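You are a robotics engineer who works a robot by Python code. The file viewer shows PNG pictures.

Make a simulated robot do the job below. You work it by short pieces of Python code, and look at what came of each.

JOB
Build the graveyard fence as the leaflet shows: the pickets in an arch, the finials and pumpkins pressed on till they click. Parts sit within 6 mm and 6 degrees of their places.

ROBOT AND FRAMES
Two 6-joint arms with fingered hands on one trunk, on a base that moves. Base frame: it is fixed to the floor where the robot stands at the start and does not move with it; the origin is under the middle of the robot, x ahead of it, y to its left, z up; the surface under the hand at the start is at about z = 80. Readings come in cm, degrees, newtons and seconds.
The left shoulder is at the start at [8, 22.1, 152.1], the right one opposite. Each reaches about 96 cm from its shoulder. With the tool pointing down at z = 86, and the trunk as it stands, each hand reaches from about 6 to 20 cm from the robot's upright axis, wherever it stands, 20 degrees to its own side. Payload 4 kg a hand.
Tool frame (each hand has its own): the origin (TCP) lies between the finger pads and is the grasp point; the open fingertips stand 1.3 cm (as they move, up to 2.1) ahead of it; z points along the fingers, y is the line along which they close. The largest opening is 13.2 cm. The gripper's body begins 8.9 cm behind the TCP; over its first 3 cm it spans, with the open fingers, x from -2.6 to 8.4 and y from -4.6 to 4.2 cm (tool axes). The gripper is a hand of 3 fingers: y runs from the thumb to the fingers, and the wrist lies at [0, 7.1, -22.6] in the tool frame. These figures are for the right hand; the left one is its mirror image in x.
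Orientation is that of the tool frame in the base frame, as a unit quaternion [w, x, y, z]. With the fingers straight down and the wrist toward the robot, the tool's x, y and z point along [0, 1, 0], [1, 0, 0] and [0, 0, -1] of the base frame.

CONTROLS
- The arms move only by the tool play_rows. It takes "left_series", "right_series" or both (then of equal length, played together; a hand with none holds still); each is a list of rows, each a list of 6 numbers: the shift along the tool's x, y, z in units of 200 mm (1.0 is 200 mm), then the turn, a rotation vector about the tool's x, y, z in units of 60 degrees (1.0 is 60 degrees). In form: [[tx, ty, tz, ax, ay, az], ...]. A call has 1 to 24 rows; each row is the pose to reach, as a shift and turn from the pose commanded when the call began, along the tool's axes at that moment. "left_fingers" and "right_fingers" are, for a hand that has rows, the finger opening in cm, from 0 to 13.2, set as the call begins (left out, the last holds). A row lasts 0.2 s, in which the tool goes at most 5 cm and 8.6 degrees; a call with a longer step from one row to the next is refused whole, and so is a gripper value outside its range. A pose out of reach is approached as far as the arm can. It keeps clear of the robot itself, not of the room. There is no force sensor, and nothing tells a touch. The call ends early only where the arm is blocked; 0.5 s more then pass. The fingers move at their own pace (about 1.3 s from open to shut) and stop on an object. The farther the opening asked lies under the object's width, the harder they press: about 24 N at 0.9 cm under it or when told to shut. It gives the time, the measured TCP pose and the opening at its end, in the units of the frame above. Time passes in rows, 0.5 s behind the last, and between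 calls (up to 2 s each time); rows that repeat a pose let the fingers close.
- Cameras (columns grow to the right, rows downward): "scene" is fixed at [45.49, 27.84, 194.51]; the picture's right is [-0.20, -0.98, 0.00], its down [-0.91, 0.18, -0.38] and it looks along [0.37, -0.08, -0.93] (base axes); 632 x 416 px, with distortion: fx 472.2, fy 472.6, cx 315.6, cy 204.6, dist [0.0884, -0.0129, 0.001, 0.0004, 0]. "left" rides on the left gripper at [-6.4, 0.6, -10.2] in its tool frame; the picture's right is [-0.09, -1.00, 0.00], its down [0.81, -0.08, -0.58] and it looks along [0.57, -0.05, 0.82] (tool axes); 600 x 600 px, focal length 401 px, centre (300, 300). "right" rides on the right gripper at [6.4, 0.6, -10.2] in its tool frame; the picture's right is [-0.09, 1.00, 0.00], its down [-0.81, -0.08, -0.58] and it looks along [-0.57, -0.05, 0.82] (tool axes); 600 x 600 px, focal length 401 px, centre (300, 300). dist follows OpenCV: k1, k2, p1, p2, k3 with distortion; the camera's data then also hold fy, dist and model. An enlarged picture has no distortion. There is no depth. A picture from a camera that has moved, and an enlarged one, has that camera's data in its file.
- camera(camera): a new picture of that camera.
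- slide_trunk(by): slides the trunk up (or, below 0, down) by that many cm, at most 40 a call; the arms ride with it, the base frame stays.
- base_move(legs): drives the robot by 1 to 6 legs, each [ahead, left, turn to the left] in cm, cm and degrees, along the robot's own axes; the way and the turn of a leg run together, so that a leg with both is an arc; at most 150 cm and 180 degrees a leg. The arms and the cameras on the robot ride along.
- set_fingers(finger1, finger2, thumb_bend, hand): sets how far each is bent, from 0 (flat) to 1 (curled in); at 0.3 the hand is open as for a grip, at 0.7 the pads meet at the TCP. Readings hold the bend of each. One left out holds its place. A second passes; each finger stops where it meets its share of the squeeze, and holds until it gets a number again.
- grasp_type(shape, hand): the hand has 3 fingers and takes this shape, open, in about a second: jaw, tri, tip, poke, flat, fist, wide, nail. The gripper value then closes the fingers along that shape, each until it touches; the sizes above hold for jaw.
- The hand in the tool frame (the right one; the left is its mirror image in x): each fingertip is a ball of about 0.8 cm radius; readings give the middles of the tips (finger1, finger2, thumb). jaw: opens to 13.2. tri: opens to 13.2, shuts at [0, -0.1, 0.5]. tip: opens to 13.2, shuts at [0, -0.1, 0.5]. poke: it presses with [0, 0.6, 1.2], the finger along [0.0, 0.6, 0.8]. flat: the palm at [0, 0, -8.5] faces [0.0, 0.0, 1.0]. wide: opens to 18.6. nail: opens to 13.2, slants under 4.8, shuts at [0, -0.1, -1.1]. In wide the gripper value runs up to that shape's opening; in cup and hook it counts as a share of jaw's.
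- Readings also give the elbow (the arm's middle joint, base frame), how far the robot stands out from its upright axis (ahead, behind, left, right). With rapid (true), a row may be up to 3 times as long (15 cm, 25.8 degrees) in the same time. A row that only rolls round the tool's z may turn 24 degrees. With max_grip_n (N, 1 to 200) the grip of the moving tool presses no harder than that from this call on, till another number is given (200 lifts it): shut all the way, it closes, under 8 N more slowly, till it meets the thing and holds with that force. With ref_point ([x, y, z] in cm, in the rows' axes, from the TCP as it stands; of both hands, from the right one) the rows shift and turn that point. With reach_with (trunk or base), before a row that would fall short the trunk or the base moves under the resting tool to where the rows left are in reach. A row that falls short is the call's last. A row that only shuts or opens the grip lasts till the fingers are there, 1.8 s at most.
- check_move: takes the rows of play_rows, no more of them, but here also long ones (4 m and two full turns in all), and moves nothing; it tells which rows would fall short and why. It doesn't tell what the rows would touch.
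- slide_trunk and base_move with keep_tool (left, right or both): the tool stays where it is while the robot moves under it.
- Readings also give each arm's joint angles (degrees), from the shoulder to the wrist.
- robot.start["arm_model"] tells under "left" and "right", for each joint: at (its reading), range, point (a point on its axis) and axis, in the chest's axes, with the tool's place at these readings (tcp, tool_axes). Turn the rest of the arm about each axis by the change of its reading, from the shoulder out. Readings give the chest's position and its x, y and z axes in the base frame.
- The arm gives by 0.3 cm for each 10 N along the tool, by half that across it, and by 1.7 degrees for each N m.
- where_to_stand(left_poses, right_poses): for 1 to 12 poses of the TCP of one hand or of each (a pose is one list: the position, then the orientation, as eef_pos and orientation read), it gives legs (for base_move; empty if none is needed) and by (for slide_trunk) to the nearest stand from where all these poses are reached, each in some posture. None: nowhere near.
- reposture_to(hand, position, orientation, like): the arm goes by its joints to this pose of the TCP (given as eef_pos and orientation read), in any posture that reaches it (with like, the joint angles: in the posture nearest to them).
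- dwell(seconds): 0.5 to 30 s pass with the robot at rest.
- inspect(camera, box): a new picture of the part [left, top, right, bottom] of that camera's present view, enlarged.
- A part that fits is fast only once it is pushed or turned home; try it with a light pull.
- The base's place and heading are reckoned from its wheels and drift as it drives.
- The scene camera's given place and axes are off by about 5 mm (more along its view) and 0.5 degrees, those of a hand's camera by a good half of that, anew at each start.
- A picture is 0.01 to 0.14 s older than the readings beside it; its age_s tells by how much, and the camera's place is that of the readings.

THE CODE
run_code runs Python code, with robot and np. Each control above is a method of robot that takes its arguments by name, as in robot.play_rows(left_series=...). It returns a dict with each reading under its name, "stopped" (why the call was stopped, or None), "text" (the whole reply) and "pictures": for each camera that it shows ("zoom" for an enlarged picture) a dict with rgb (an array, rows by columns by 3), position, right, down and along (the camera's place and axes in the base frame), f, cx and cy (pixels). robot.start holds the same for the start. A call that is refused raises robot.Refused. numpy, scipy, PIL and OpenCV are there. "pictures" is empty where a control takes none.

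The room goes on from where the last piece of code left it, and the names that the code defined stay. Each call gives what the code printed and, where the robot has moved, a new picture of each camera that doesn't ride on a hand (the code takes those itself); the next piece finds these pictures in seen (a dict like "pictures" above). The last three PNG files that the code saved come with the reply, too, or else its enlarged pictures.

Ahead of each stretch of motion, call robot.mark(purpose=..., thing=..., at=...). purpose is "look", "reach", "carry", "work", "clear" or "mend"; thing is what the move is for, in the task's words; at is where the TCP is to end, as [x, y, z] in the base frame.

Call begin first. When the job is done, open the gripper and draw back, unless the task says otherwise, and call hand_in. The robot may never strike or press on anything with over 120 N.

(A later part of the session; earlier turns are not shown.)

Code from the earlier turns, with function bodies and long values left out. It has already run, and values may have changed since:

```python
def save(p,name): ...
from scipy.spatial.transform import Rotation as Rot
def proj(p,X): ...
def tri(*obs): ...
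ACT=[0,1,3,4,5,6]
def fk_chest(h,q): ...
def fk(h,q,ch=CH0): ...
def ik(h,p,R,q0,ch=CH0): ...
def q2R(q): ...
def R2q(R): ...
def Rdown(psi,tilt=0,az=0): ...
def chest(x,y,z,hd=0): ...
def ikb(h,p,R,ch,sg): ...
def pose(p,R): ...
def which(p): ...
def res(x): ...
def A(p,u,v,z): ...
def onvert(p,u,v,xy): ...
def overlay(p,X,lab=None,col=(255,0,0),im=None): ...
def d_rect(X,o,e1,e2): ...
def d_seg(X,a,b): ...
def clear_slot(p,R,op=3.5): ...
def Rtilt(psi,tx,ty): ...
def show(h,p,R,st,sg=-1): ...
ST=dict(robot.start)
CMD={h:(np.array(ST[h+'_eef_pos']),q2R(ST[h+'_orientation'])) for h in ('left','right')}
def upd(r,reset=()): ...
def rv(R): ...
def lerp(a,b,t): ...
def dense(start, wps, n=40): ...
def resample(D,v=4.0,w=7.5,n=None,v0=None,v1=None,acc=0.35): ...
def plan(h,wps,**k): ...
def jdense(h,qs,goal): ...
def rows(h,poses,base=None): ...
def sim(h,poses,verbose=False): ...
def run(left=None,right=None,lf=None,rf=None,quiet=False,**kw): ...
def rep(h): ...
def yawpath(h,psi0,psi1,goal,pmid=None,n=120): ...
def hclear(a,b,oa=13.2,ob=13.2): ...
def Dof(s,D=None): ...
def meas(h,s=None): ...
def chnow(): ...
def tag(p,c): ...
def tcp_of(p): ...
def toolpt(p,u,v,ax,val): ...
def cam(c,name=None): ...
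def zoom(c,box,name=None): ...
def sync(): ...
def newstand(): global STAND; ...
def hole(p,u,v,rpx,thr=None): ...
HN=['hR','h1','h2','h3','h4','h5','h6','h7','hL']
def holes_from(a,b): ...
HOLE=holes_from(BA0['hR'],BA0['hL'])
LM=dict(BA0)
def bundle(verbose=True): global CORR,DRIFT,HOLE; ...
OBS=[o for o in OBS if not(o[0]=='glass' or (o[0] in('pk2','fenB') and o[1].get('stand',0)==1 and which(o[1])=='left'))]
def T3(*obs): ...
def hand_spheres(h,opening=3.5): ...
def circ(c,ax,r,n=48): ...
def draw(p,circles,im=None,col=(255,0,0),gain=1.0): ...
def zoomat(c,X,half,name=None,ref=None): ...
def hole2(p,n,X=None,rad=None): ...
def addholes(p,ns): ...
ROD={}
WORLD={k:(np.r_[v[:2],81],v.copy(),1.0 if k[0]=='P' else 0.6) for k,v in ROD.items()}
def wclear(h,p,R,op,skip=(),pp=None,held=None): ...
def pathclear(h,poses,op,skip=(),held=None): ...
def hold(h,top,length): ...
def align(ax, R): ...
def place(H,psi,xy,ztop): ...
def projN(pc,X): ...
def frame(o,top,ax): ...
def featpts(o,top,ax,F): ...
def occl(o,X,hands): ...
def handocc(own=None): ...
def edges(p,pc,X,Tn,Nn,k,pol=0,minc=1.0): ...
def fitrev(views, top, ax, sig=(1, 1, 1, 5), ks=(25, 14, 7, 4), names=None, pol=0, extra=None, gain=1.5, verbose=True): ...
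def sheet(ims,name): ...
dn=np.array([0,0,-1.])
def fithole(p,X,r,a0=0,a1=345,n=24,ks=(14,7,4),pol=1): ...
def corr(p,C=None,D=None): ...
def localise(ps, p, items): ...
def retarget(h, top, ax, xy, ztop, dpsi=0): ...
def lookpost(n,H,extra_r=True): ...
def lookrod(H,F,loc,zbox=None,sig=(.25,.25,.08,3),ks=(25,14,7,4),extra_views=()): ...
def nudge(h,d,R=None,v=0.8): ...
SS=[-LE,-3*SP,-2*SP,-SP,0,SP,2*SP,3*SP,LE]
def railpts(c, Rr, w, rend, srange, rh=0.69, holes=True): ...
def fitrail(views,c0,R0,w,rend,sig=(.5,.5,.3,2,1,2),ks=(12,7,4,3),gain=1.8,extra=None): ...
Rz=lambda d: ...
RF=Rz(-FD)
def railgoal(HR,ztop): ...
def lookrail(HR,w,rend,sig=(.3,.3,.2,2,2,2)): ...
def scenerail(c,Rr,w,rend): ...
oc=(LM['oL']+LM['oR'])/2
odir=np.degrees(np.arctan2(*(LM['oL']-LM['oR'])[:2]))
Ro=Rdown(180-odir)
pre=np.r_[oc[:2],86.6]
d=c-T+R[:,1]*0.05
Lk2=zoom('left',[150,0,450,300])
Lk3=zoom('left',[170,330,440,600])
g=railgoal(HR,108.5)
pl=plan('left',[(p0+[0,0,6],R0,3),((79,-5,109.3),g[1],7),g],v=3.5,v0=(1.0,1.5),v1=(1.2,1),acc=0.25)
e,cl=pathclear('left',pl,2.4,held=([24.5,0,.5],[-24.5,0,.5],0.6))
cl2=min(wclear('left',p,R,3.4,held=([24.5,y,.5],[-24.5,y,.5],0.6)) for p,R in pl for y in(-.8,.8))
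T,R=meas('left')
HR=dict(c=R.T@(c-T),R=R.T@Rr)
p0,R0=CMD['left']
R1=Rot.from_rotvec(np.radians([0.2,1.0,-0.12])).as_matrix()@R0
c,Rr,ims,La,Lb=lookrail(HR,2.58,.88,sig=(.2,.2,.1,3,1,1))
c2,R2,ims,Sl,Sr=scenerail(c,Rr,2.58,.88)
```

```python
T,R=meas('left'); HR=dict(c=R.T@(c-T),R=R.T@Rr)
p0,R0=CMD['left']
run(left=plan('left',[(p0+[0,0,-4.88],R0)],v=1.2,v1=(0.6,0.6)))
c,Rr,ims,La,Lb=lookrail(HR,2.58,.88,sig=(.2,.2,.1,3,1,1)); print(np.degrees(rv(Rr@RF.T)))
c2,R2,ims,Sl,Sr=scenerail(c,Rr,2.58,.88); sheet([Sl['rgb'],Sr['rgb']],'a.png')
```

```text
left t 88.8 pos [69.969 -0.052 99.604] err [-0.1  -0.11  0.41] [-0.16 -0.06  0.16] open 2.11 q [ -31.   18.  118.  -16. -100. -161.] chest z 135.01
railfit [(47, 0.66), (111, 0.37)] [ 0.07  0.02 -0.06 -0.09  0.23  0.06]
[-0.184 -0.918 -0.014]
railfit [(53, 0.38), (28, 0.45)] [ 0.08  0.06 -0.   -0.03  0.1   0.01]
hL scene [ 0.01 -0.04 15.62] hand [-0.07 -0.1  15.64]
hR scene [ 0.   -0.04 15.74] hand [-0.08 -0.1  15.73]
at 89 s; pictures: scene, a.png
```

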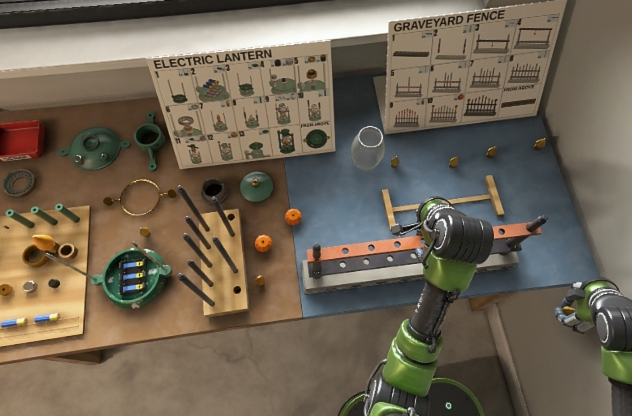

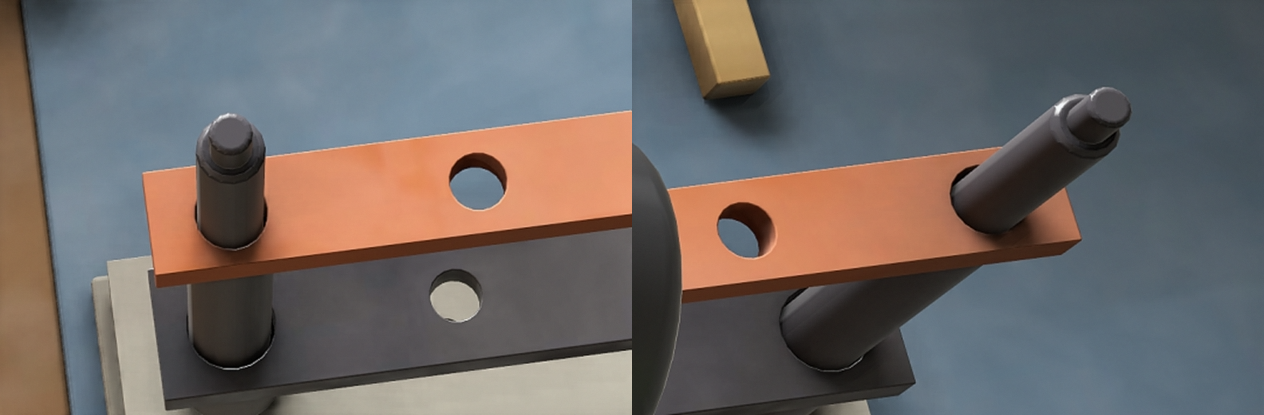

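```python
robot.mark(purpose='clear',thing='orange upper rail',at=[70,0,120.6])
run(left=[CMD['left']],lf=4.0)
r=upd(robot.slide_trunk(by=21)); sync(); rep('left'); rep('right'); print(ST['right_fingertips'])
WORLD['orange']=(HOLE['hL']+[0,0,14.4],HOLE['hR']+[0,0,14.4],1.3)
allp=[v for v in list(globals().values())+[o[1] for o in OBS] if isinstance(v,dict) and 'raw' in v and 'rgb' in v]
CT={}
for h in ('left','right'):
    seen_={}
    for p in allp:
        if p['cam']==h:
            T,R=p['raw']; M=np.c_[p['right'],p['down'],p['along']]; seen_[tuple(p['position'])]=(R.T@(p['position']-T),R.T@M)
    ps=np.array([v[0] for v in seen_.values()]); Ms=Rot.from_matrix([v[1] for v in seen_.values()]); m=Ms.mean()
    print(h,len(ps),ps.mean(0),ps.std(0),np.degrees((Ms*m.inv()).as_rotvec()).std(0)); print(m.as_matrix().T)
    CT[h]=(ps.mean(0),m.as_matrix())
Lo=cam('left','l.png'); Ro_=cam('right','r.png')
```

```text
left t 89.9 pos [70.069 -0.012 99.354] err [-0.   -0.07  0.16] [-0.16 -0.06  0.32] open 3.9 q [ -31.   18.  118.  -16.  -99. -161.] chest z 135.0
left t 92.9 pos [ 69.949   0.018 120.124] err [0. 0. 0.] [0. 0. 0.] open 3.91 q [ -31.   18.  118.  -16.  -99. -161.] chest z 156.02
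right t 92.9 pos [ 51.883 -28.926 108.894] err [0. 0. 0.] [0. 0. 0.] open 0.61 q [  10.  -28.  142.  -13.  -76. -162.] chest z 156.02
[[1.21, 1.18, 0.57], [-1.23, 0.38, 0.51], [-0.02, -1.17, 0.26]]
left 13 [ -6.49    0.537 -10.228] [0.142 0.121 0.087] [0.097 0.063 0.051]
[[-0.093 -0.996 -0.001]
 [ 0.815 -0.076 -0.575]
 [ 0.573 -0.054  0.818]]
right 7 [  6.346   0.587 -10.087] [0.078 0.088 0.065] [0.099 0.084 0.103]
[[-0.093  0.996  0.001]
 [-0.815 -0.076 -0.575]
 [-0.573 -0.054  0.818]]
at 93 s; pictures: scene, l.png, r.png
```

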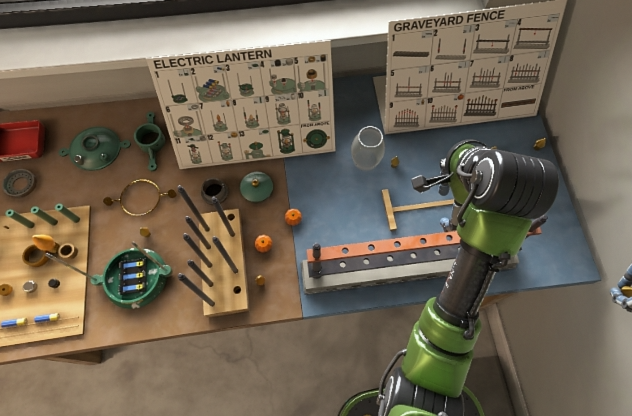

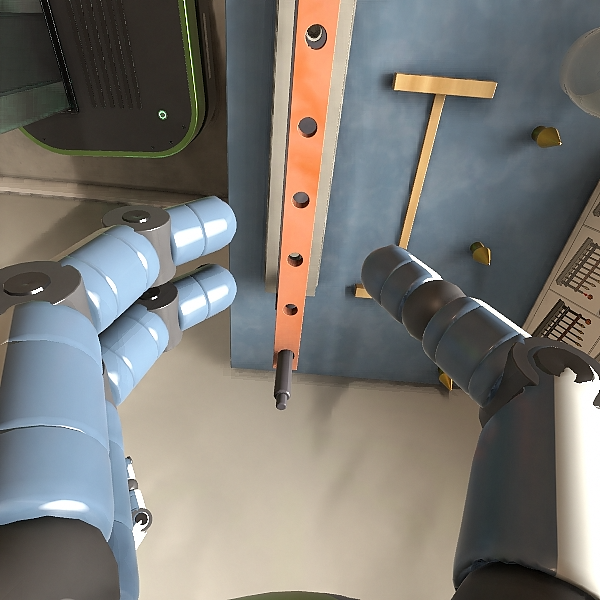

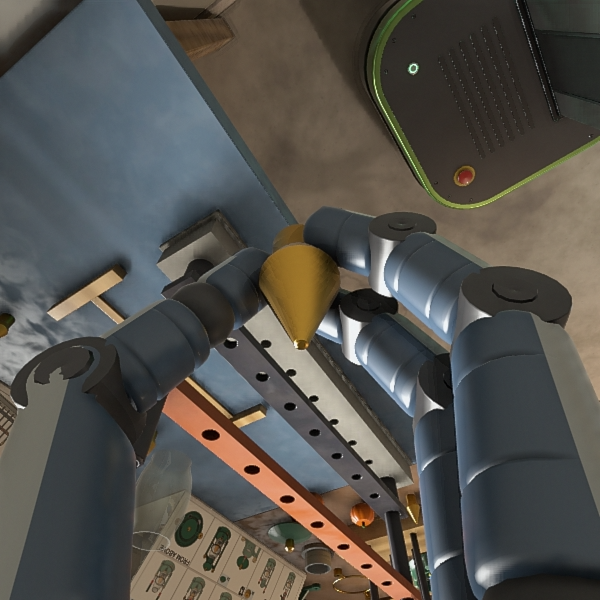

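```python
CT['left']=(np.array([-6.43,0.58,-10.21]),CT['left'][1]); CT['right']=(np.array([6.39,0.59,-10.17]),CT['right'][1])
def toolof(p):
    # tool pose that goes with this picture's (localised) camera pose
    M=np.c_[p['right'],p['down'],p['along']]; U,_,Vt=np.linalg.svd(M); M=U@Vt
    c,Mc=CT[p['cam']]; R=M@Mc.T; T=np.array(p['position'])-R@c; Rd_,t=Dof(p['stand'])
    return Rd_@T+t+p.get('shift',0),Rd_@R
Sa=zoom('scene',[298,232,400,299]); Ra=zoom('right',[190,310,430,550]); La=zoom('left',[210,0,410,200]); Lb=zoom('left',[200,170,400,420])
localise([Ra],Ra,[(HOLE[n],.655,0,345) for n in ('h3','h4','h5','h6')])
co,Ro2,ims=fitrail([(Sa,(3,24)),(Ra,(-18,12))],HOLE['h4']+[0,0,15.6],RF,2.58,.88,sig=(.2,.2,.2,.1,.2,.2),ks=(8,5,3),gain=1.3); print('orange',co-HOLE['h4'],np.degrees(rv(Ro2@RF.T)))
cb,Rb2,ims2=fitrail([(Sa,(3,24)),(Ra,(-18,18))],HOLE['h4']+[0,0,5.2],RF,3.6,1.175,sig=(.2,.2,.2,.1,.2,.2),ks=(6,4,3),gain=1.3); print('black',cb-HOLE['h4'],np.degrees(rv(Rb2@RF.T)))
sheet([ims[0],ims[1],ims2[1]],'a.png'); save(La,'b.png')
for n,s in zip(HN[3:6],SS[3:6]): print(n,fithole(La if s>-1 else Lb,co+Ro2[:,1]*s,.69,pol=0,ks=(8,5,3)))
```

```text
holes [(array([-0.092, -0.087]), 24, 0.14), (array([-0.079, -0.08 ]), 24, 0.2), (array([-0.066, -0.067]), 24, 0.17), (array([-0.056, -0.059]), 24, 0.19)]
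railfit [(108, 0.3), (137, 0.42)] [ 0.08 -0.04  0.13  0.13  0.03  0.19]
orange [ 0.078 -0.035 15.726] [0.132 0.03  0.191]
railfit [(95, 0.23), (207, 0.52)] [ 0.01 -0.03  0.    0.09  0.18  0.14]
black [ 0.01  -0.033  5.202] [0.094 0.182 0.141]
h3 (array([-0.069,  0.083,  0.01 ]), 24, 0.1)
h4 (array([-0.033,  0.083,  0.007]), 24, 0.18)
h5 (array([-0.008,  0.071,  0.005]), 24, 0.2)
at 93 s; pictures: a.png, b.png
```

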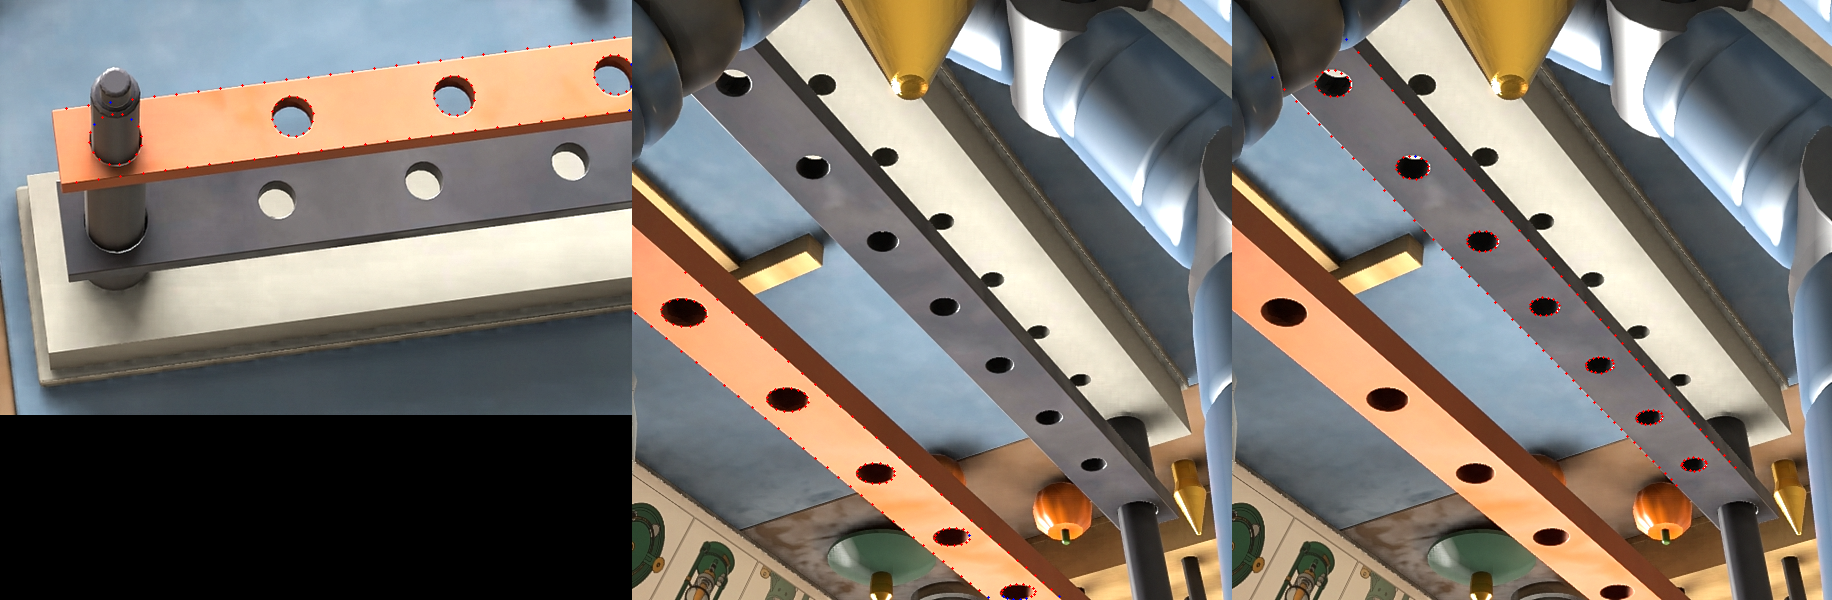

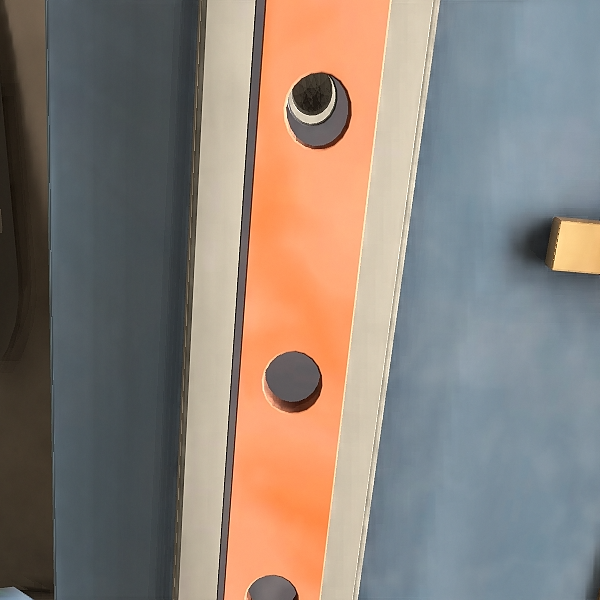

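```python
ORG={n:co+Ro2[:,1]*s for n,s in zip(HN,SS)}
for n in HN: ORG[n]=np.r_[HOLE[n][:2]+0.6*(ORG[n][:2]-HOLE[n][:2]),99.78]
for k in ('L1','L2','L3','L4','L5','R2','R4'): WORLD[k]=(np.r_[ROD[k][:2],81],ROD[k]-[0,0,.45],0.6)
def bestpsi(k,psis,dz=-2.35,op=3.2):
    for psi in psis:
        out=[]
        for z in (ROD[k][2]+dz,ROD[k][2]+6):
            p=np.r_[ROD[k][:2],z]; q,e=ikb('left',p,Rdown(psi),chnow(),-1); c=wclear('left',p,Rdown(psi),op,(k,)); out+=[q[ACT].round(0),round(e,1),round(c[0],1),c[1]]
        print(k,psi,*out)
bestpsi('L1',(-135,-125,-115))
def pickfeat(hmax): return [('rim',.42,0.12,110,250,12),('side',.42,.3,.9,3),('side',.6,1.5,hmax,36)]
k='L1'; Rp=Rdown(-128); pre=ROD[k]+[0,0,2.3]-0.2*Rp[:,1]
pl=plan('left',[((70,36,119),Rdown(-138),8),(pre,Rp)],v=4.2,v1=(1.2,1.5))
e,cl=pathclear('left',pl,3.2)
if e<0.1 and cl>0.6:
    robot.mark(purpose='reach',thing='tallest picket',at=[float(x) for x in ROD[k]-[0,0,2.35]])
    run(left=pl,lf=3.2)
    Lp=zoom('left',[170,40,450,320])
    top,ax,ims=fitrev([(Lp,pickfeat(ROD[k][2]-84.5))],ROD[k],dn,sig=(.5,.5,.05,.5)); print(top,ax); sheet(ims,'a.png')
    T,R=toolof(Lp); print(R.T@(top-T))
```

```text
L1 -135 [  29.   11.  107.  -11.  -79. -165.] 0.0 4.8 L2 [  29.   16.  114.  -10.  -92. -168.] 0.0 10.5 R2
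L1 -125 [  27.   11.  106.  -18.  -81. -155.] 0.0 5.0 L2 [  27.   17.  113.  -17.  -93. -159.] 0.0 10.2 R2
L1 -115 [  26.   12.  104.  -24.  -84. -146.] 0.0 5.3 L2 [  26.   18.  112.  -24.  -96. -151.] 0.0 9.9 R2
left 15 rows; maxerr 0.0 min [ -29.   10.  110.  -18. -100. -161.] max [  28.   17.  126.  -15.  -87. -160.] maxstep 6.0
  clearance 1.87 ('L1', 13)
left t 96.4 pos [ 69.997  47.829 114.604] err [0.31 0.04 0.3 ] [ 0.15  0.07 -0.38] open 3.23 q [  28.   14.  111.  -15.  -88. -161.] chest z 156.15
fit [(87, 0.5)] shift [-0.16 -0.02 -0.04  1.04  0.73]
[ 69.4    47.61  111.958] [ 0.018 -0.013 -1.   ]
[-0.29   0.699  2.669]
at 96 s; pictures: scene, a.png
```

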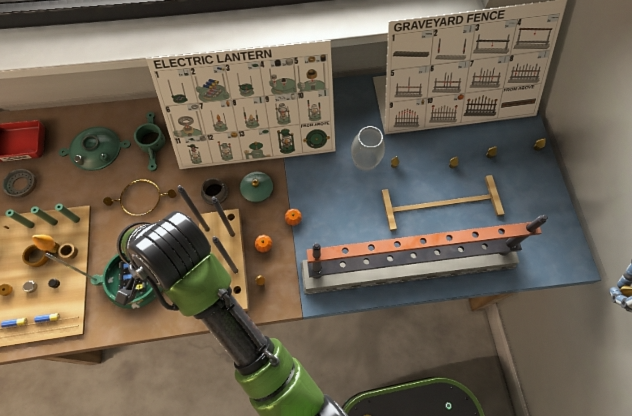

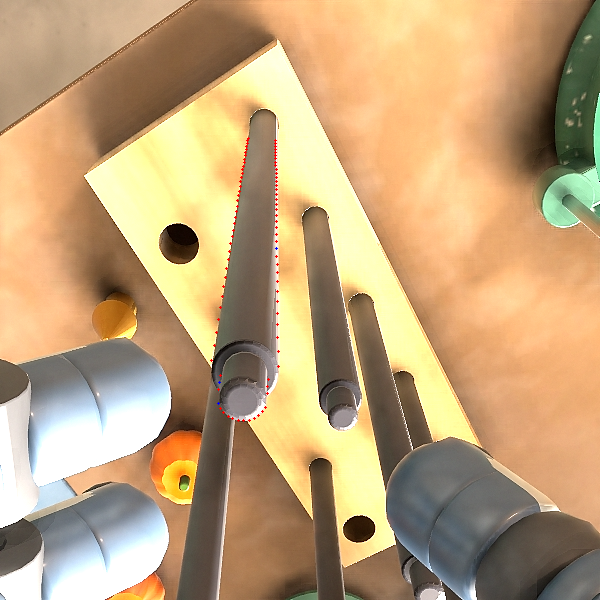

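```python
for r_,rt in ((.6,.42),(.575,.41),(.55,.4),(.53,.39)):
    F=[('rim',rt,0.12,110,250,12),('side',rt,.3,.9,3),('side',r_,1.5,27.5,36),('rim',r_+.04,28.05,-60,60,10)]
    top,ax,ims=fitrev([(Lp,F)],ROD[k],dn,sig=(.5,.5,.05,.5),ks=(14,7,4)); print(r_,top,ax,R.T@(top-T))
Lz=zoom('left',[250,180,330,260],'b.png')
```

```text
fit [(97, 0.45)] shift [-0.15 -0.01 -0.04  0.22  0.01]
0.6 [ 69.41   47.613 111.965] [ 0.004 -0.    -1.   ] [-0.284  0.69   2.662]
fit [(100, 0.49)] shift [-0.16 -0.03 -0.03  0.16 -0.  ]
0.575 [ 69.401  47.6   111.973] [ 0.003  0.    -1.   ] [-0.283  0.706  2.654]
fit [(99, 0.29)] shift [-0.18 -0.03  0.01  0.12 -0.06]
0.55 [ 69.384  47.601 112.013] [ 0.002  0.001 -1.   ] [-0.297  0.717  2.614]
fit [(95, 0.46)] shift [-0.25  0.    0.02  0.22 -0.07]
0.53 [ 69.311  47.627 112.02 ] [ 0.004  0.001 -1.   ] [-0.37   0.741  2.607]
at 96 s; pictures: b.png
```

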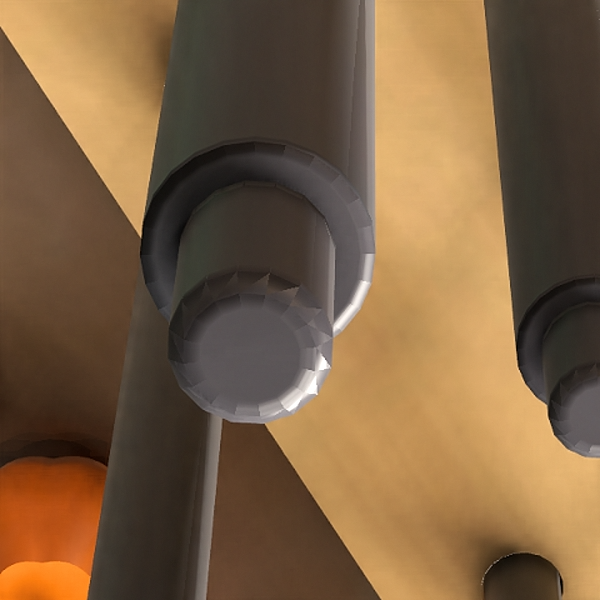

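```python
def pickfeat(hmax,rim=True): return [('rim',.38,0.12,110,250,12),('side',.38,.3,.9,3),('side',.55,1.5,hmax-.5,36)]+([('rim',.59,hmax,-60,60,10)] if rim else [])
top,ax,ims=fitrev([(Lp,pickfeat(28.05))],ROD[k],dn,sig=(.5,.5,.03,.3),ks=(14,7,4))
d=top+ax*2.35-0.25*R[:,1]-T; print(d)
p0,R0=CMD['left']
run(left=plan('left',[(p0+[d[0],d[1],-1.5],R0,1),(p0+d,R0)],v=1.8))
Lg0=zoom('left',[170,60,450,440]); t2,a2,ims=fitrev([(Lg0,pickfeat(28.05))],top,ax,sig=(.3,.3,.03,.3),ks=(14,7,4)); T,R=toolof(Lg0); print('in tool',R.T@(t2-T),R.T@a2)
run(left=[CMD['left']],lf=0,max_grip_n=6); print(ST['left_fingertips'])
Lg=zoom('left',[170,60,450,440]); t3,a3,ims2=fitrev([(Lg,pickfeat(28.05))],t2,a2,sig=(.3,.3,.03,1),ks=(20,12,7,4)); T,R=toolof(Lg); print('in tool',R.T@(t3-T),R.T@a3); sheet(ims+ims2,'a.png')
```

```text
fit [(98, 0.2)] shift [-0.23  0.01  0.    0.22  0.02]
[-0.563 -0.138 -4.977]
left t 98.7 pos [ 69.347  47.716 109.424] err [0.22 0.07 0.1 ] [ 0.11 -0.04 -0.52] open 3.23 q [  28.   10.  108.  -15.  -80. -159.] chest z 156.15
fit [(100, 0.4)] shift [ 0.   -0.19  0.02 -0.2  -0.06]
in tool [ 0.186  0.118 -2.375] [0.001 0.    1.   ]
left t 100.7 pos [ 69.347  47.696 109.414] err [0.22 0.05 0.09] [ 0.15  0.07 -0.52] open 0.02 q [  28.   10.  108.  -15.  -80. -159.] chest z 156.15
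[[-1.13, 0.31, 0.34], [1.19, 0.85, 0.6], [0.01, -1.12, 0.4]]
fit [(89, 0.26)] shift [-0.24 -0.14  0.    0.52 -0.36]
in tool [ 0.078  0.368 -2.399] [ 0.004 -0.011  1.   ]
at 101 s; pictures: scene, a.png
```

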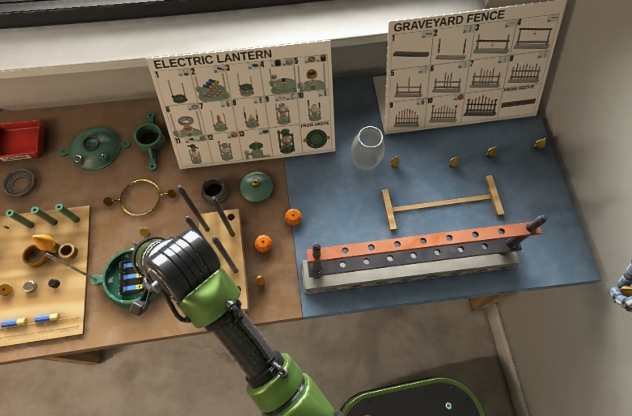

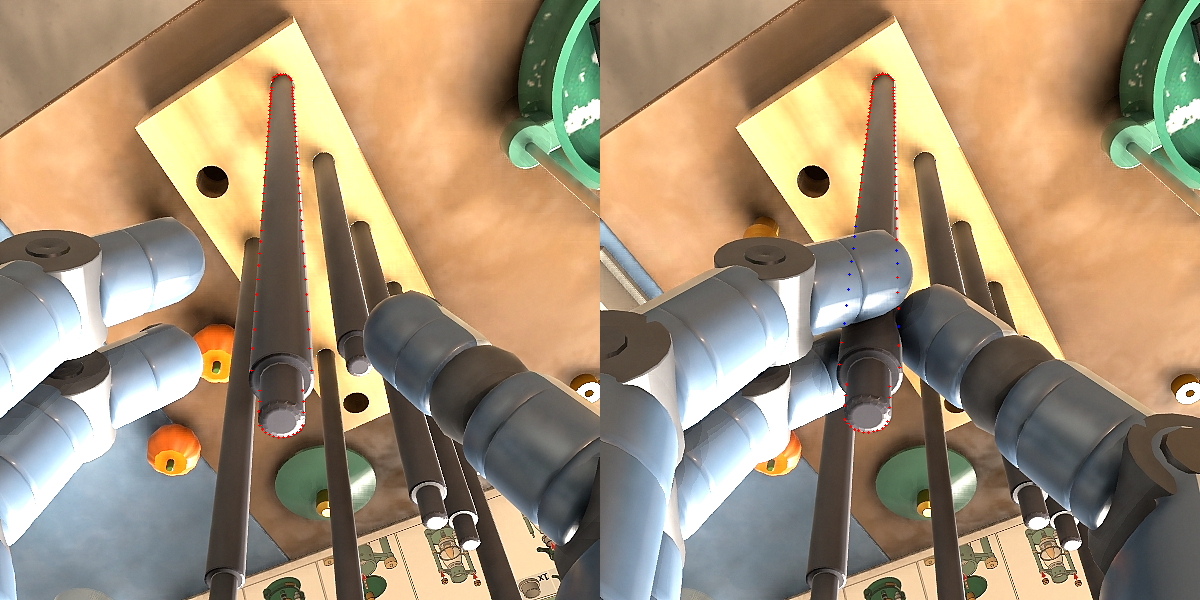

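```python
H=dict(top=R.T@(t3-T),ax=R.T@a3); del WORLD['L1']
robot.mark(purpose='carry',thing='tallest picket to the middle hole',at=[70.07,0.03,109.8])
p0,R0=CMD['left']
run(left=plan('left',[(p0+[0,0,5.5],R0)],v=1.8)); print(ST['left_fingertips'])
Lg=zoom('left',[170,60,450,440]); T,R=toolof(Lg)
t4,a4,ims=fitrev([(Lg,pickfeat(30.5,False))],T+R@H['top'],R@H['ax'],sig=(.2,.2,.1,2),ks=(25,14,7,4)); print('in tool',R.T@(t4-T),R.T@a4,a4)
Lz=zoom('left',[250,60,350,160]); Sz=zoomat('scene',np.r_[t4[:2],87],24); sheet([ims[0],Lz['rgb'],Sz['rgb']],'a.png')
```

```text
left t 102.2 pos [ 69.517  47.676 115.064] err [0.39 0.03 0.24] [ 0.15  0.07 -0.52] open 0.0 q [  28.   14.  113.  -15.  -88. -161.] chest z 156.15
[[-1.18, 0.44, 0.42], [1.23, 0.87, 0.57], [0.0, -1.04, 0.44]]
fit [(80, 0.26)] shift [-0.08 -0.08  0.04  0.64 -1.25]
in tool [ 0.07   0.48  -2.435] [-0.    -0.035  0.999] [ 0.02   0.029 -0.999]
at 102 s; pictures: scene, a.png
```

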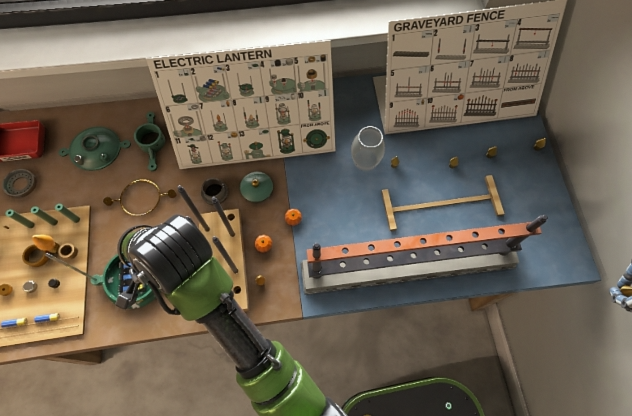

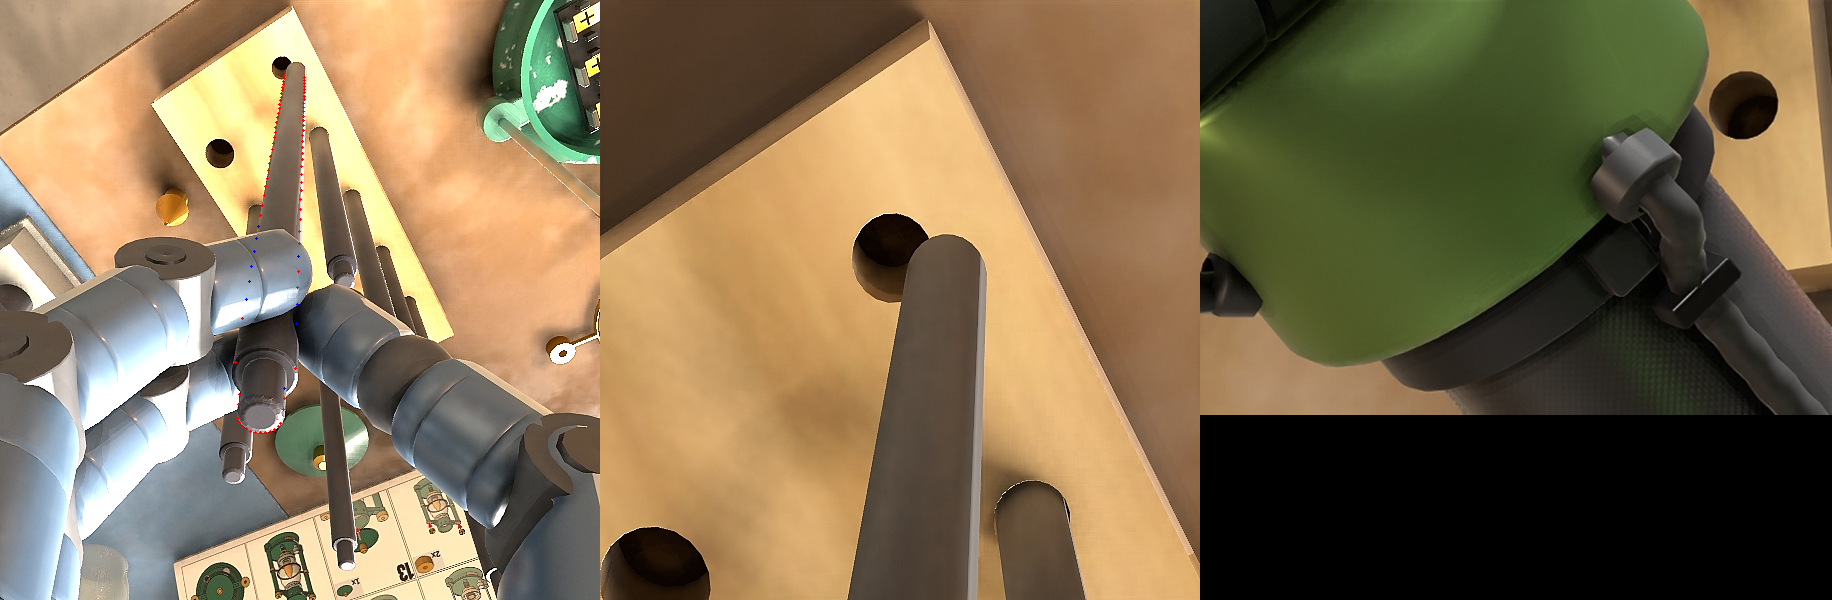

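```python
H=dict(top=R.T@(t4-T),ax=R.T@a4)
PL={'L1':31.5,'L5':29.0,'R2':29.0,'L3':26.5,'R4':26.5,'L2':24.0,'L4':24.0}
PSI={'h1':176,'h2':176,'h3':176,'h4':178,'h5':-177,'h6':-171,'h7':-164}
def wrap(a,ref): return ref+(a-ref+180)%360-180
def psi_of(R): return np.degrees(np.arctan2(R[1,1],R[0,1]))
def carrypath(H,L,n,via,gap=1.3):
    g=place(H,PSI[n],ORG[n],99.78+gap+L); p0,R0=CMD['left']; ps0=psi_of(R0); ps1=wrap(PSI[n],ps0); w=[]
    for (x,y,zb,f,rad) in via:
        w.append((*place(H,ps0+(ps1-ps0)*f,(x,y),zb+L),rad))
    return w+[g]
sync(); L=PL[k]; n='h4'
pl=plan('left',carrypath(H,L,n,[(70.5,39,90,.15,4),(77,27,97,.45,6),(75.5,7,101.3,.9,4)]),v=3.6,v0=(1.5,1),v1=(1.0,1),acc=0.25)
e,cl=pathclear('left',pl,0.3,held=(H['top'],H['top']+H['ax']*(L-.55),.55))
def lookpicket(H,L,n,hmax=None,ks=(25,14,7,4),sig=(.15,.15,.06,2),right=True):
    i=HN.index(n); a=zoom('left',[150,0,470,440]); b=zoom('left',[215,0,385,170])
    it=[(ORG[HN[i+1]],.695,0,345)] if HN[i+1]!='hL' and HN[i+1] not in PLACED else []
    return a,b,it
PLACED={}
if e<0.1 and cl>0.6:
    run(left=pl); print(ST['left_fingertips'])
    La=zoom('left',[150,0,470,440]); Lb=zoom('left',[215,0,385,170]); Rz_=zoomat('right',ORG[n]+[0,0,2],55); sheet([La['rgb'],Lb['rgb'],Rz_['rgb']],'a.png')
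```

```text
left 20 rows; maxerr 0.0 min [ -30.   14.  112.  -19. -113. -166.] max [  27.   31.  119.  -15.  -89. -161.] maxstep 4.0
  clearance 1.29 ('orange', 19)
left t 107.2 pos [ 70.649   0.081 130.244] err [0.14 0.02 0.11] [-0.08  0.18  0.56] open 0.17 q [ -30.   30.  120.  -19. -114. -164.] chest z 156.09
[[-1.24, 0.29, 0.45], [1.15, 0.88, 0.43], [0.0, -1.04, 0.44]]
at 107 s; pictures: scene, a.png
```

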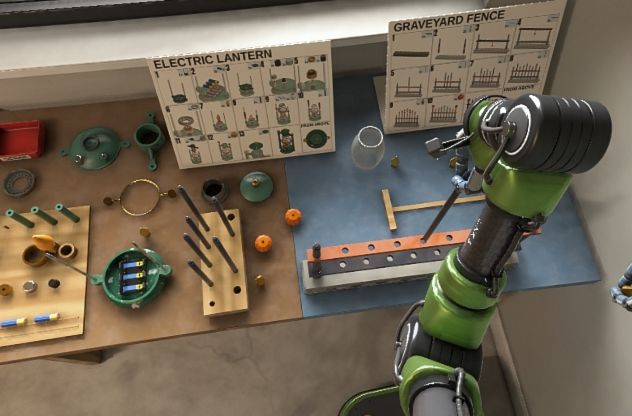

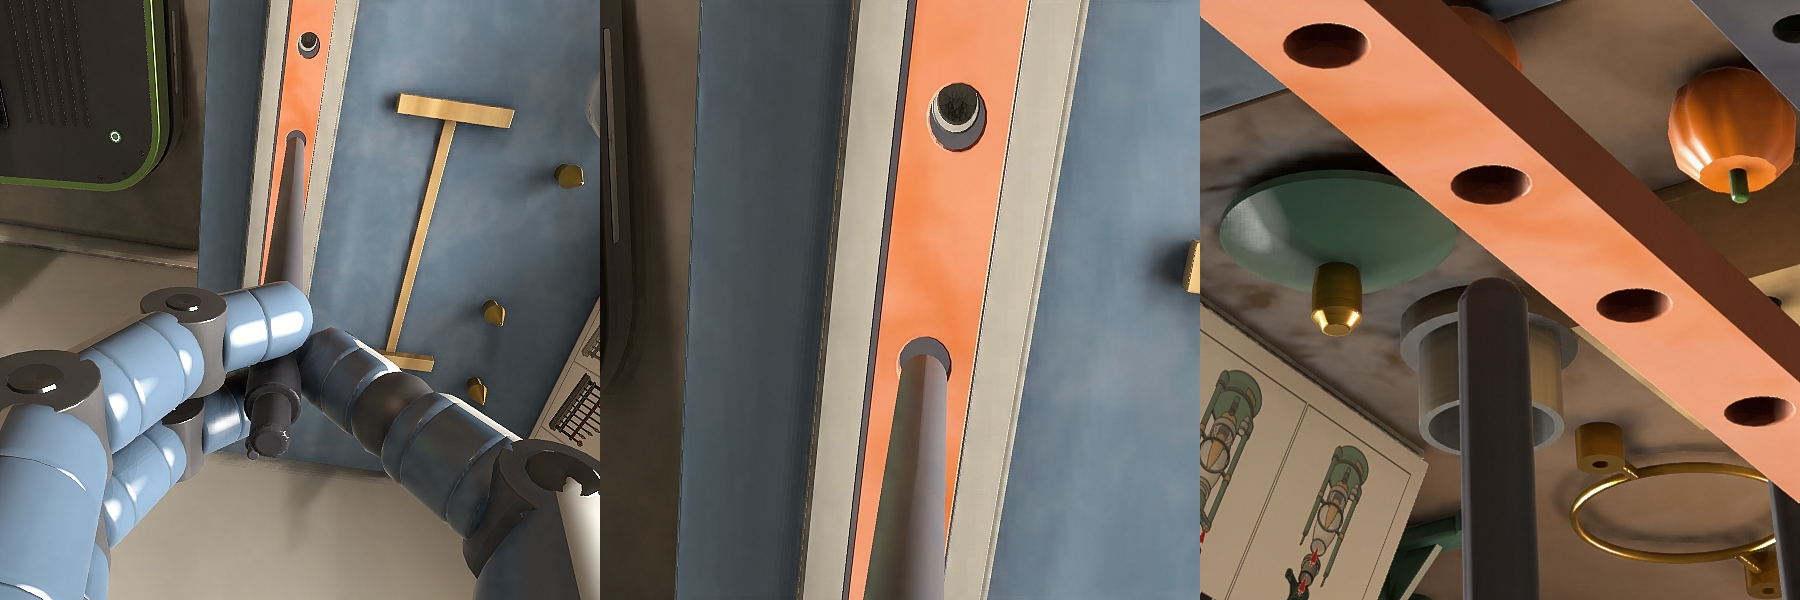

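```python
def localise(ps,p,items,pol=1,ks=(14,7,4)):
    for q in ps: q.pop('shift',None)
    xs=[fithole(p,X,r,a0,a1,pol=pol,ks=ks) for X,r,a0,a1 in items]; print('holes',[(x[:2].round(2),n,m) for x,n,m in xs])
    g=[x[:2] for x,n,m in xs if n>8 and m<0.7]
    s=-np.mean(g,axis=0) if g else np.zeros(2)
    if not g: print('NO LOCALISATION')
    for q in ps: q['shift']=np.r_[s,0]
    return s
def heldfeat(L,hmax=None):
    hmax=hmax or L
    return [('rim',.38,0.12,110,250,12),('side',.55,1.5,hmax-.4,36)]+([('rim',.55,L-.18,-75,75,12)] if hmax==L else [])
localise([La,Lb],Lb,[(ORG['h5'],.695,0,345)]); localise([Rz_],Rz_,[(ORG[m],.695,0,345) for m in ('h3','h4','h5')])
T,R=toolof(La)
for L_ in (31.3,31.5,31.7):
    top,ax,ims=fitrev([(La,heldfeat(L_)),(Lb,heldfeat(L_)[1:]),(Rz_,[('side',.55,L_-5,L_-.4,12),('rim',.38,L_,-50,50,8)])],T+R@H['top'],R@H['ax'],sig=(.15,.15,.06,2),gain=1.3)
    print(L_,'top',top-ORG[n],ax,'bottom',top+ax*L_-ORG[n],R.T@(top-T))
sheet(ims,'a.png')
```

```text
holes [(array([ 0.02, -0.09]), 23, 0.14)]
holes [(array([0.17, 0.03]), 24, 0.28), (array([0.2 , 0.08]), 24, 0.22), (array([0.23, 0.13]), 24, 0.27)]
fit [(86, 0.53), (55, 0.92), (11, 2.02)] shift [ 0.05 -0.04 -0.05 -0.1  -0.78]
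31.3 top [ 0.111  0.045 32.912] [-0.005  0.013 -1.   ] bottom [-0.03   0.446  1.615] [ 0.111  0.422 -2.391]
fit [(85, 0.49), (53, 0.58), (9, 1.46)] shift [ 0.05  0.06  0.08 -0.08 -0.57]
31.5 top [ 0.106  0.149 33.039] [-0.004  0.009 -1.   ] bottom [-0.023  0.439  1.54 ] [ 0.007  0.436 -2.517]
fit [(86, 0.52), (53, 0.92), (10, 1.87)] shift [ 0.04 -0.02 -0.01 -0.08 -0.64]
31.7 top [ 0.098  0.069 32.946] [-0.004  0.01  -1.   ] bottom [-0.031  0.398  1.248] [ 0.088  0.438 -2.424]
at 107 s; pictures: a.png
```

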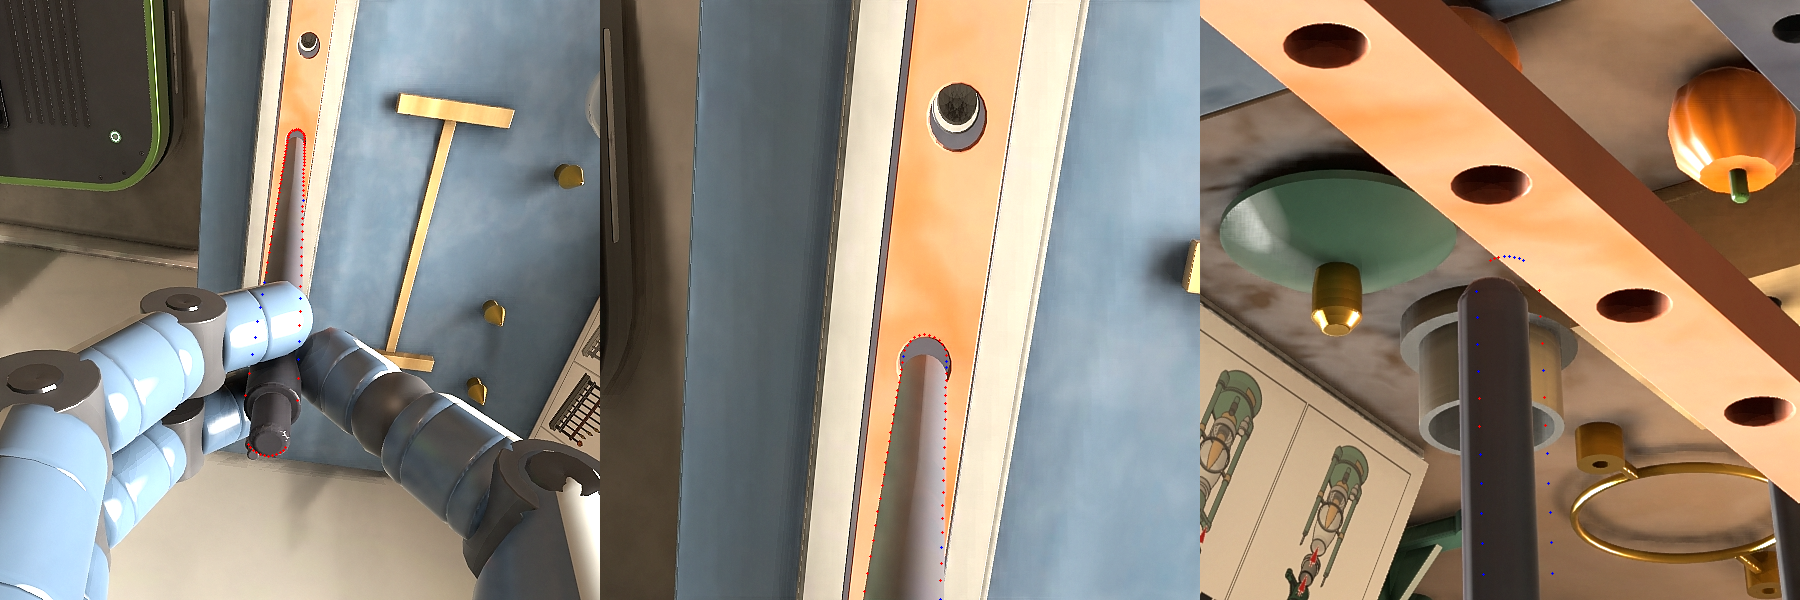

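```python
X,e=T3((Lb,324,376),(Rz_,293,289)); print('hand-picked end',X-ORG[n],e,'L',(T+R@H['top']-X)[2])
def fitheld(La,Lb,Rz_,H,L,hvis=None):
    T,R=toolof(La); hv=hvis or L
    v=[(La,[('rim',.38,0.12,110,250,12),('side',.55,1.5,hv-4,30)]),(Lb,[('side',.55,hv-14,hv-2.5,16)])]
    if Rz_ is not None: v.append((Rz_,[('side',.55,hv-5,hv-.6,30)]))
    top,ax,ims=fitrev(v,T+R@H['top'],R@H['ax'],sig=(.12,.12,.05,2),gain=1.3,ks=(25,14,7,4),verbose=False)
    if hvis is None:
        v[1][1].append(('rim',.55,L-.18,-60,60,12))
        if Rz_ is not None: v[2][1].append(('rim',.38,L,-50,50,8))
    top,ax,ims=fitrev(v,top,ax,sig=(.12,.12,.08,2),gain=1.3,ks=(5,3))
    return top,ax,ims,dict(top=R.T@(top-T),ax=R.T@ax)
top,ax,ims,H2=fitheld(La,Lb,Rz_,H,31.4); print('top',top-ORG[n],ax,'bottom',top+ax*31.4-ORG[n],H2); sheet(ims,'a.png')
```

```text
hand-picked end [0.008 0.031 1.731] [0.02, 0.02] L 31.227244267697245
fit [(37, 1.16), (17, 0.72), (54, 0.9)] shift [-0.01 -0.02 -0.01  0.08 -0.14]
top [ 0.034  0.028 32.953] [ 0.013  0.022 -1.   ] bottom [0.445 0.718 1.563] {'top': array([ 0.13 ,  0.5  , -2.428]), 'ax': array([-0.024, -0.05 ,  0.998])}
at 107 s; pictures: a.png
```

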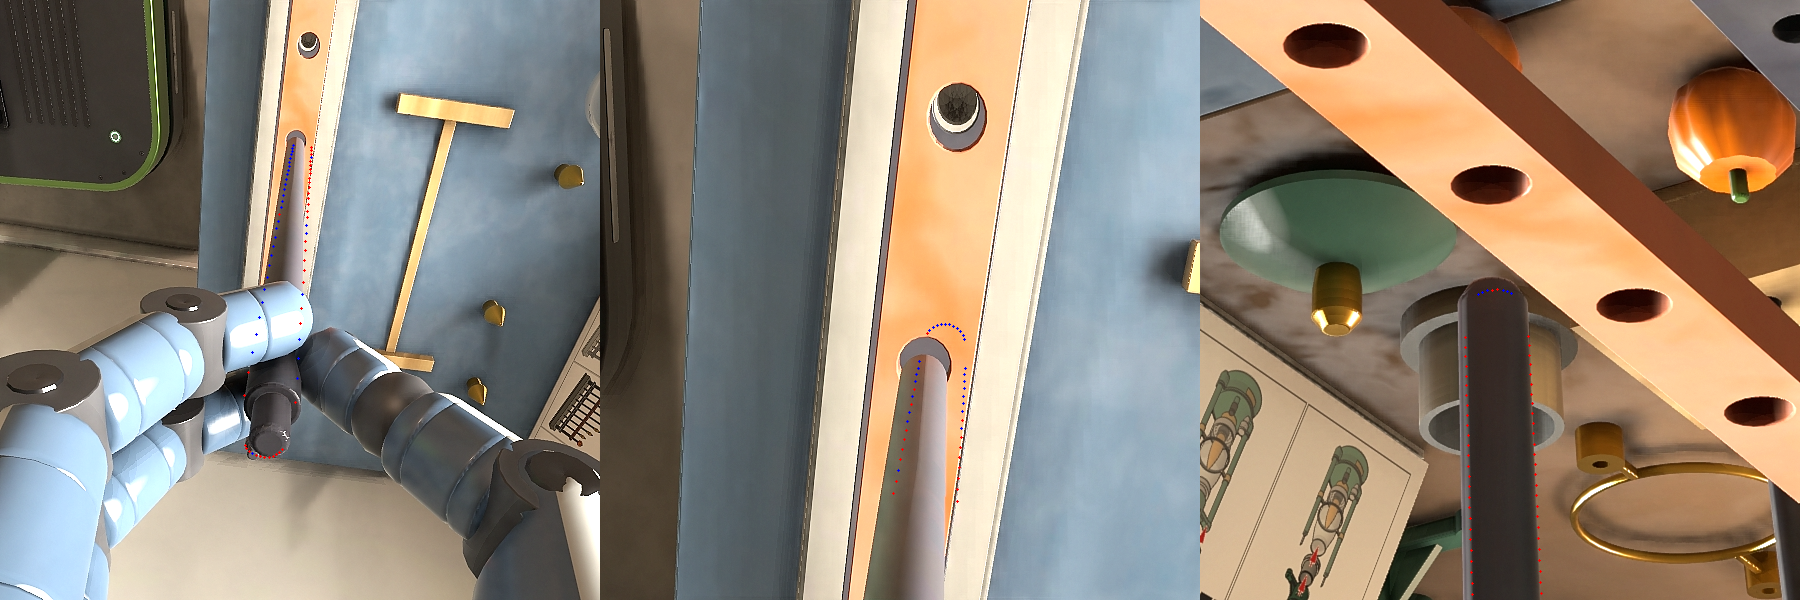

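```python
p0,R0=CMD['left']
run(left=plan('left',[(p0+[0,-0.03,-3.2],R0),(p0+[-0.05,-0.03,-11.3],R0)],v=2.0,v0=(0.9,3))); print(ST['left_fingertips'])
La=zoom('left',[150,0,470,440]); Rz_=zoomat('right',HOLE[n]+[0,0,8],75); sheet([La['rgb'],Rz_['rgb']],'a.png')
```

```text
left t 109.6 pos [ 70.498   0.1   118.894] err [0.04 0.07 0.06] [-0.08  0.18  0.56] open 0.17 q [ -30.   17.  115.  -18.  -98. -159.] chest z 156.09
[[-1.24, 0.29, 0.45], [1.15, 0.88, 0.43], [0.0, -1.04, 0.44]]
at 110 s; pictures: scene, a.png
```

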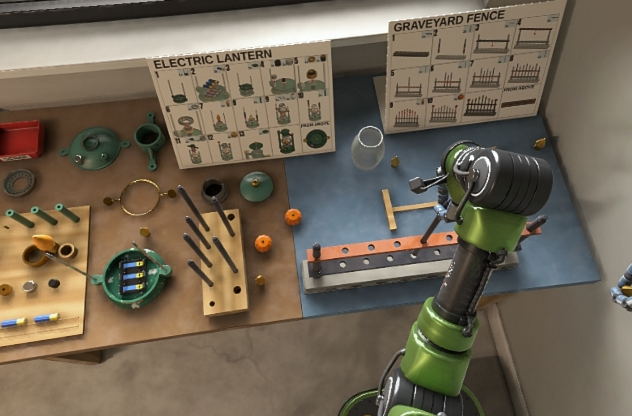

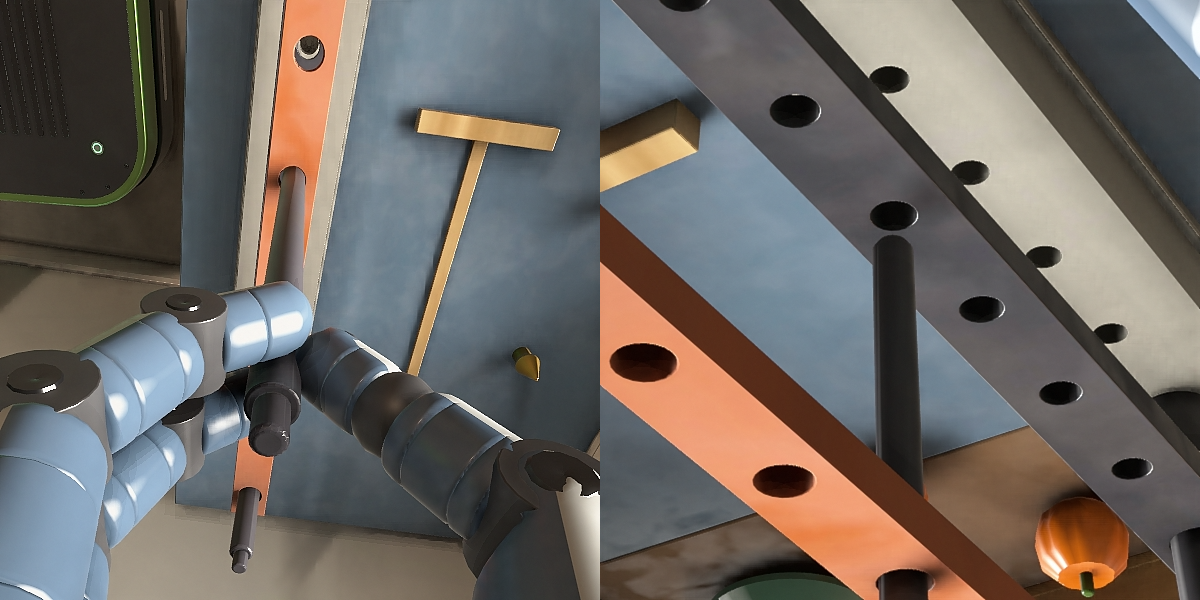

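```python
p0,R0=CMD['left']
run(left=plan('left',[(p0+[0,0,-5.9],R0)],v=1.2))
La=zoom('left',[150,0,470,440]); Rz_=zoomat('right',HOLE[n]+[0,0,4],60)
def slip(La,H):
    T,R=toolof(La); t,a,ims=fitrev([(La,[('rim',.38,0.12,100,260,16),('rim',.38,0.12,-80,80,10),('rim',.55,1.15,-70,70,12)])],T+R@H['top'],R@H['ax'],sig=(.05,.05,1,.1),ks=(14,7,4),verbose=False)
    return (R.T@(t-T)-H['top']).round(2)
print(slip(La,H)); sheet([La['rgb'],Rz_['rgb']],'a.png')
```

```text
left t 111.3 pos [ 70.529   0.031 113.034] err [ 0.07 -0.    0.1 ] [-0.08  0.18  0.56] open 0.18 q [ -30.   13.  111.  -17.  -89. -156.] chest z 156.09
[-0.05 -0.07 -0.08]
at 111 s; pictures: scene, a.png
```

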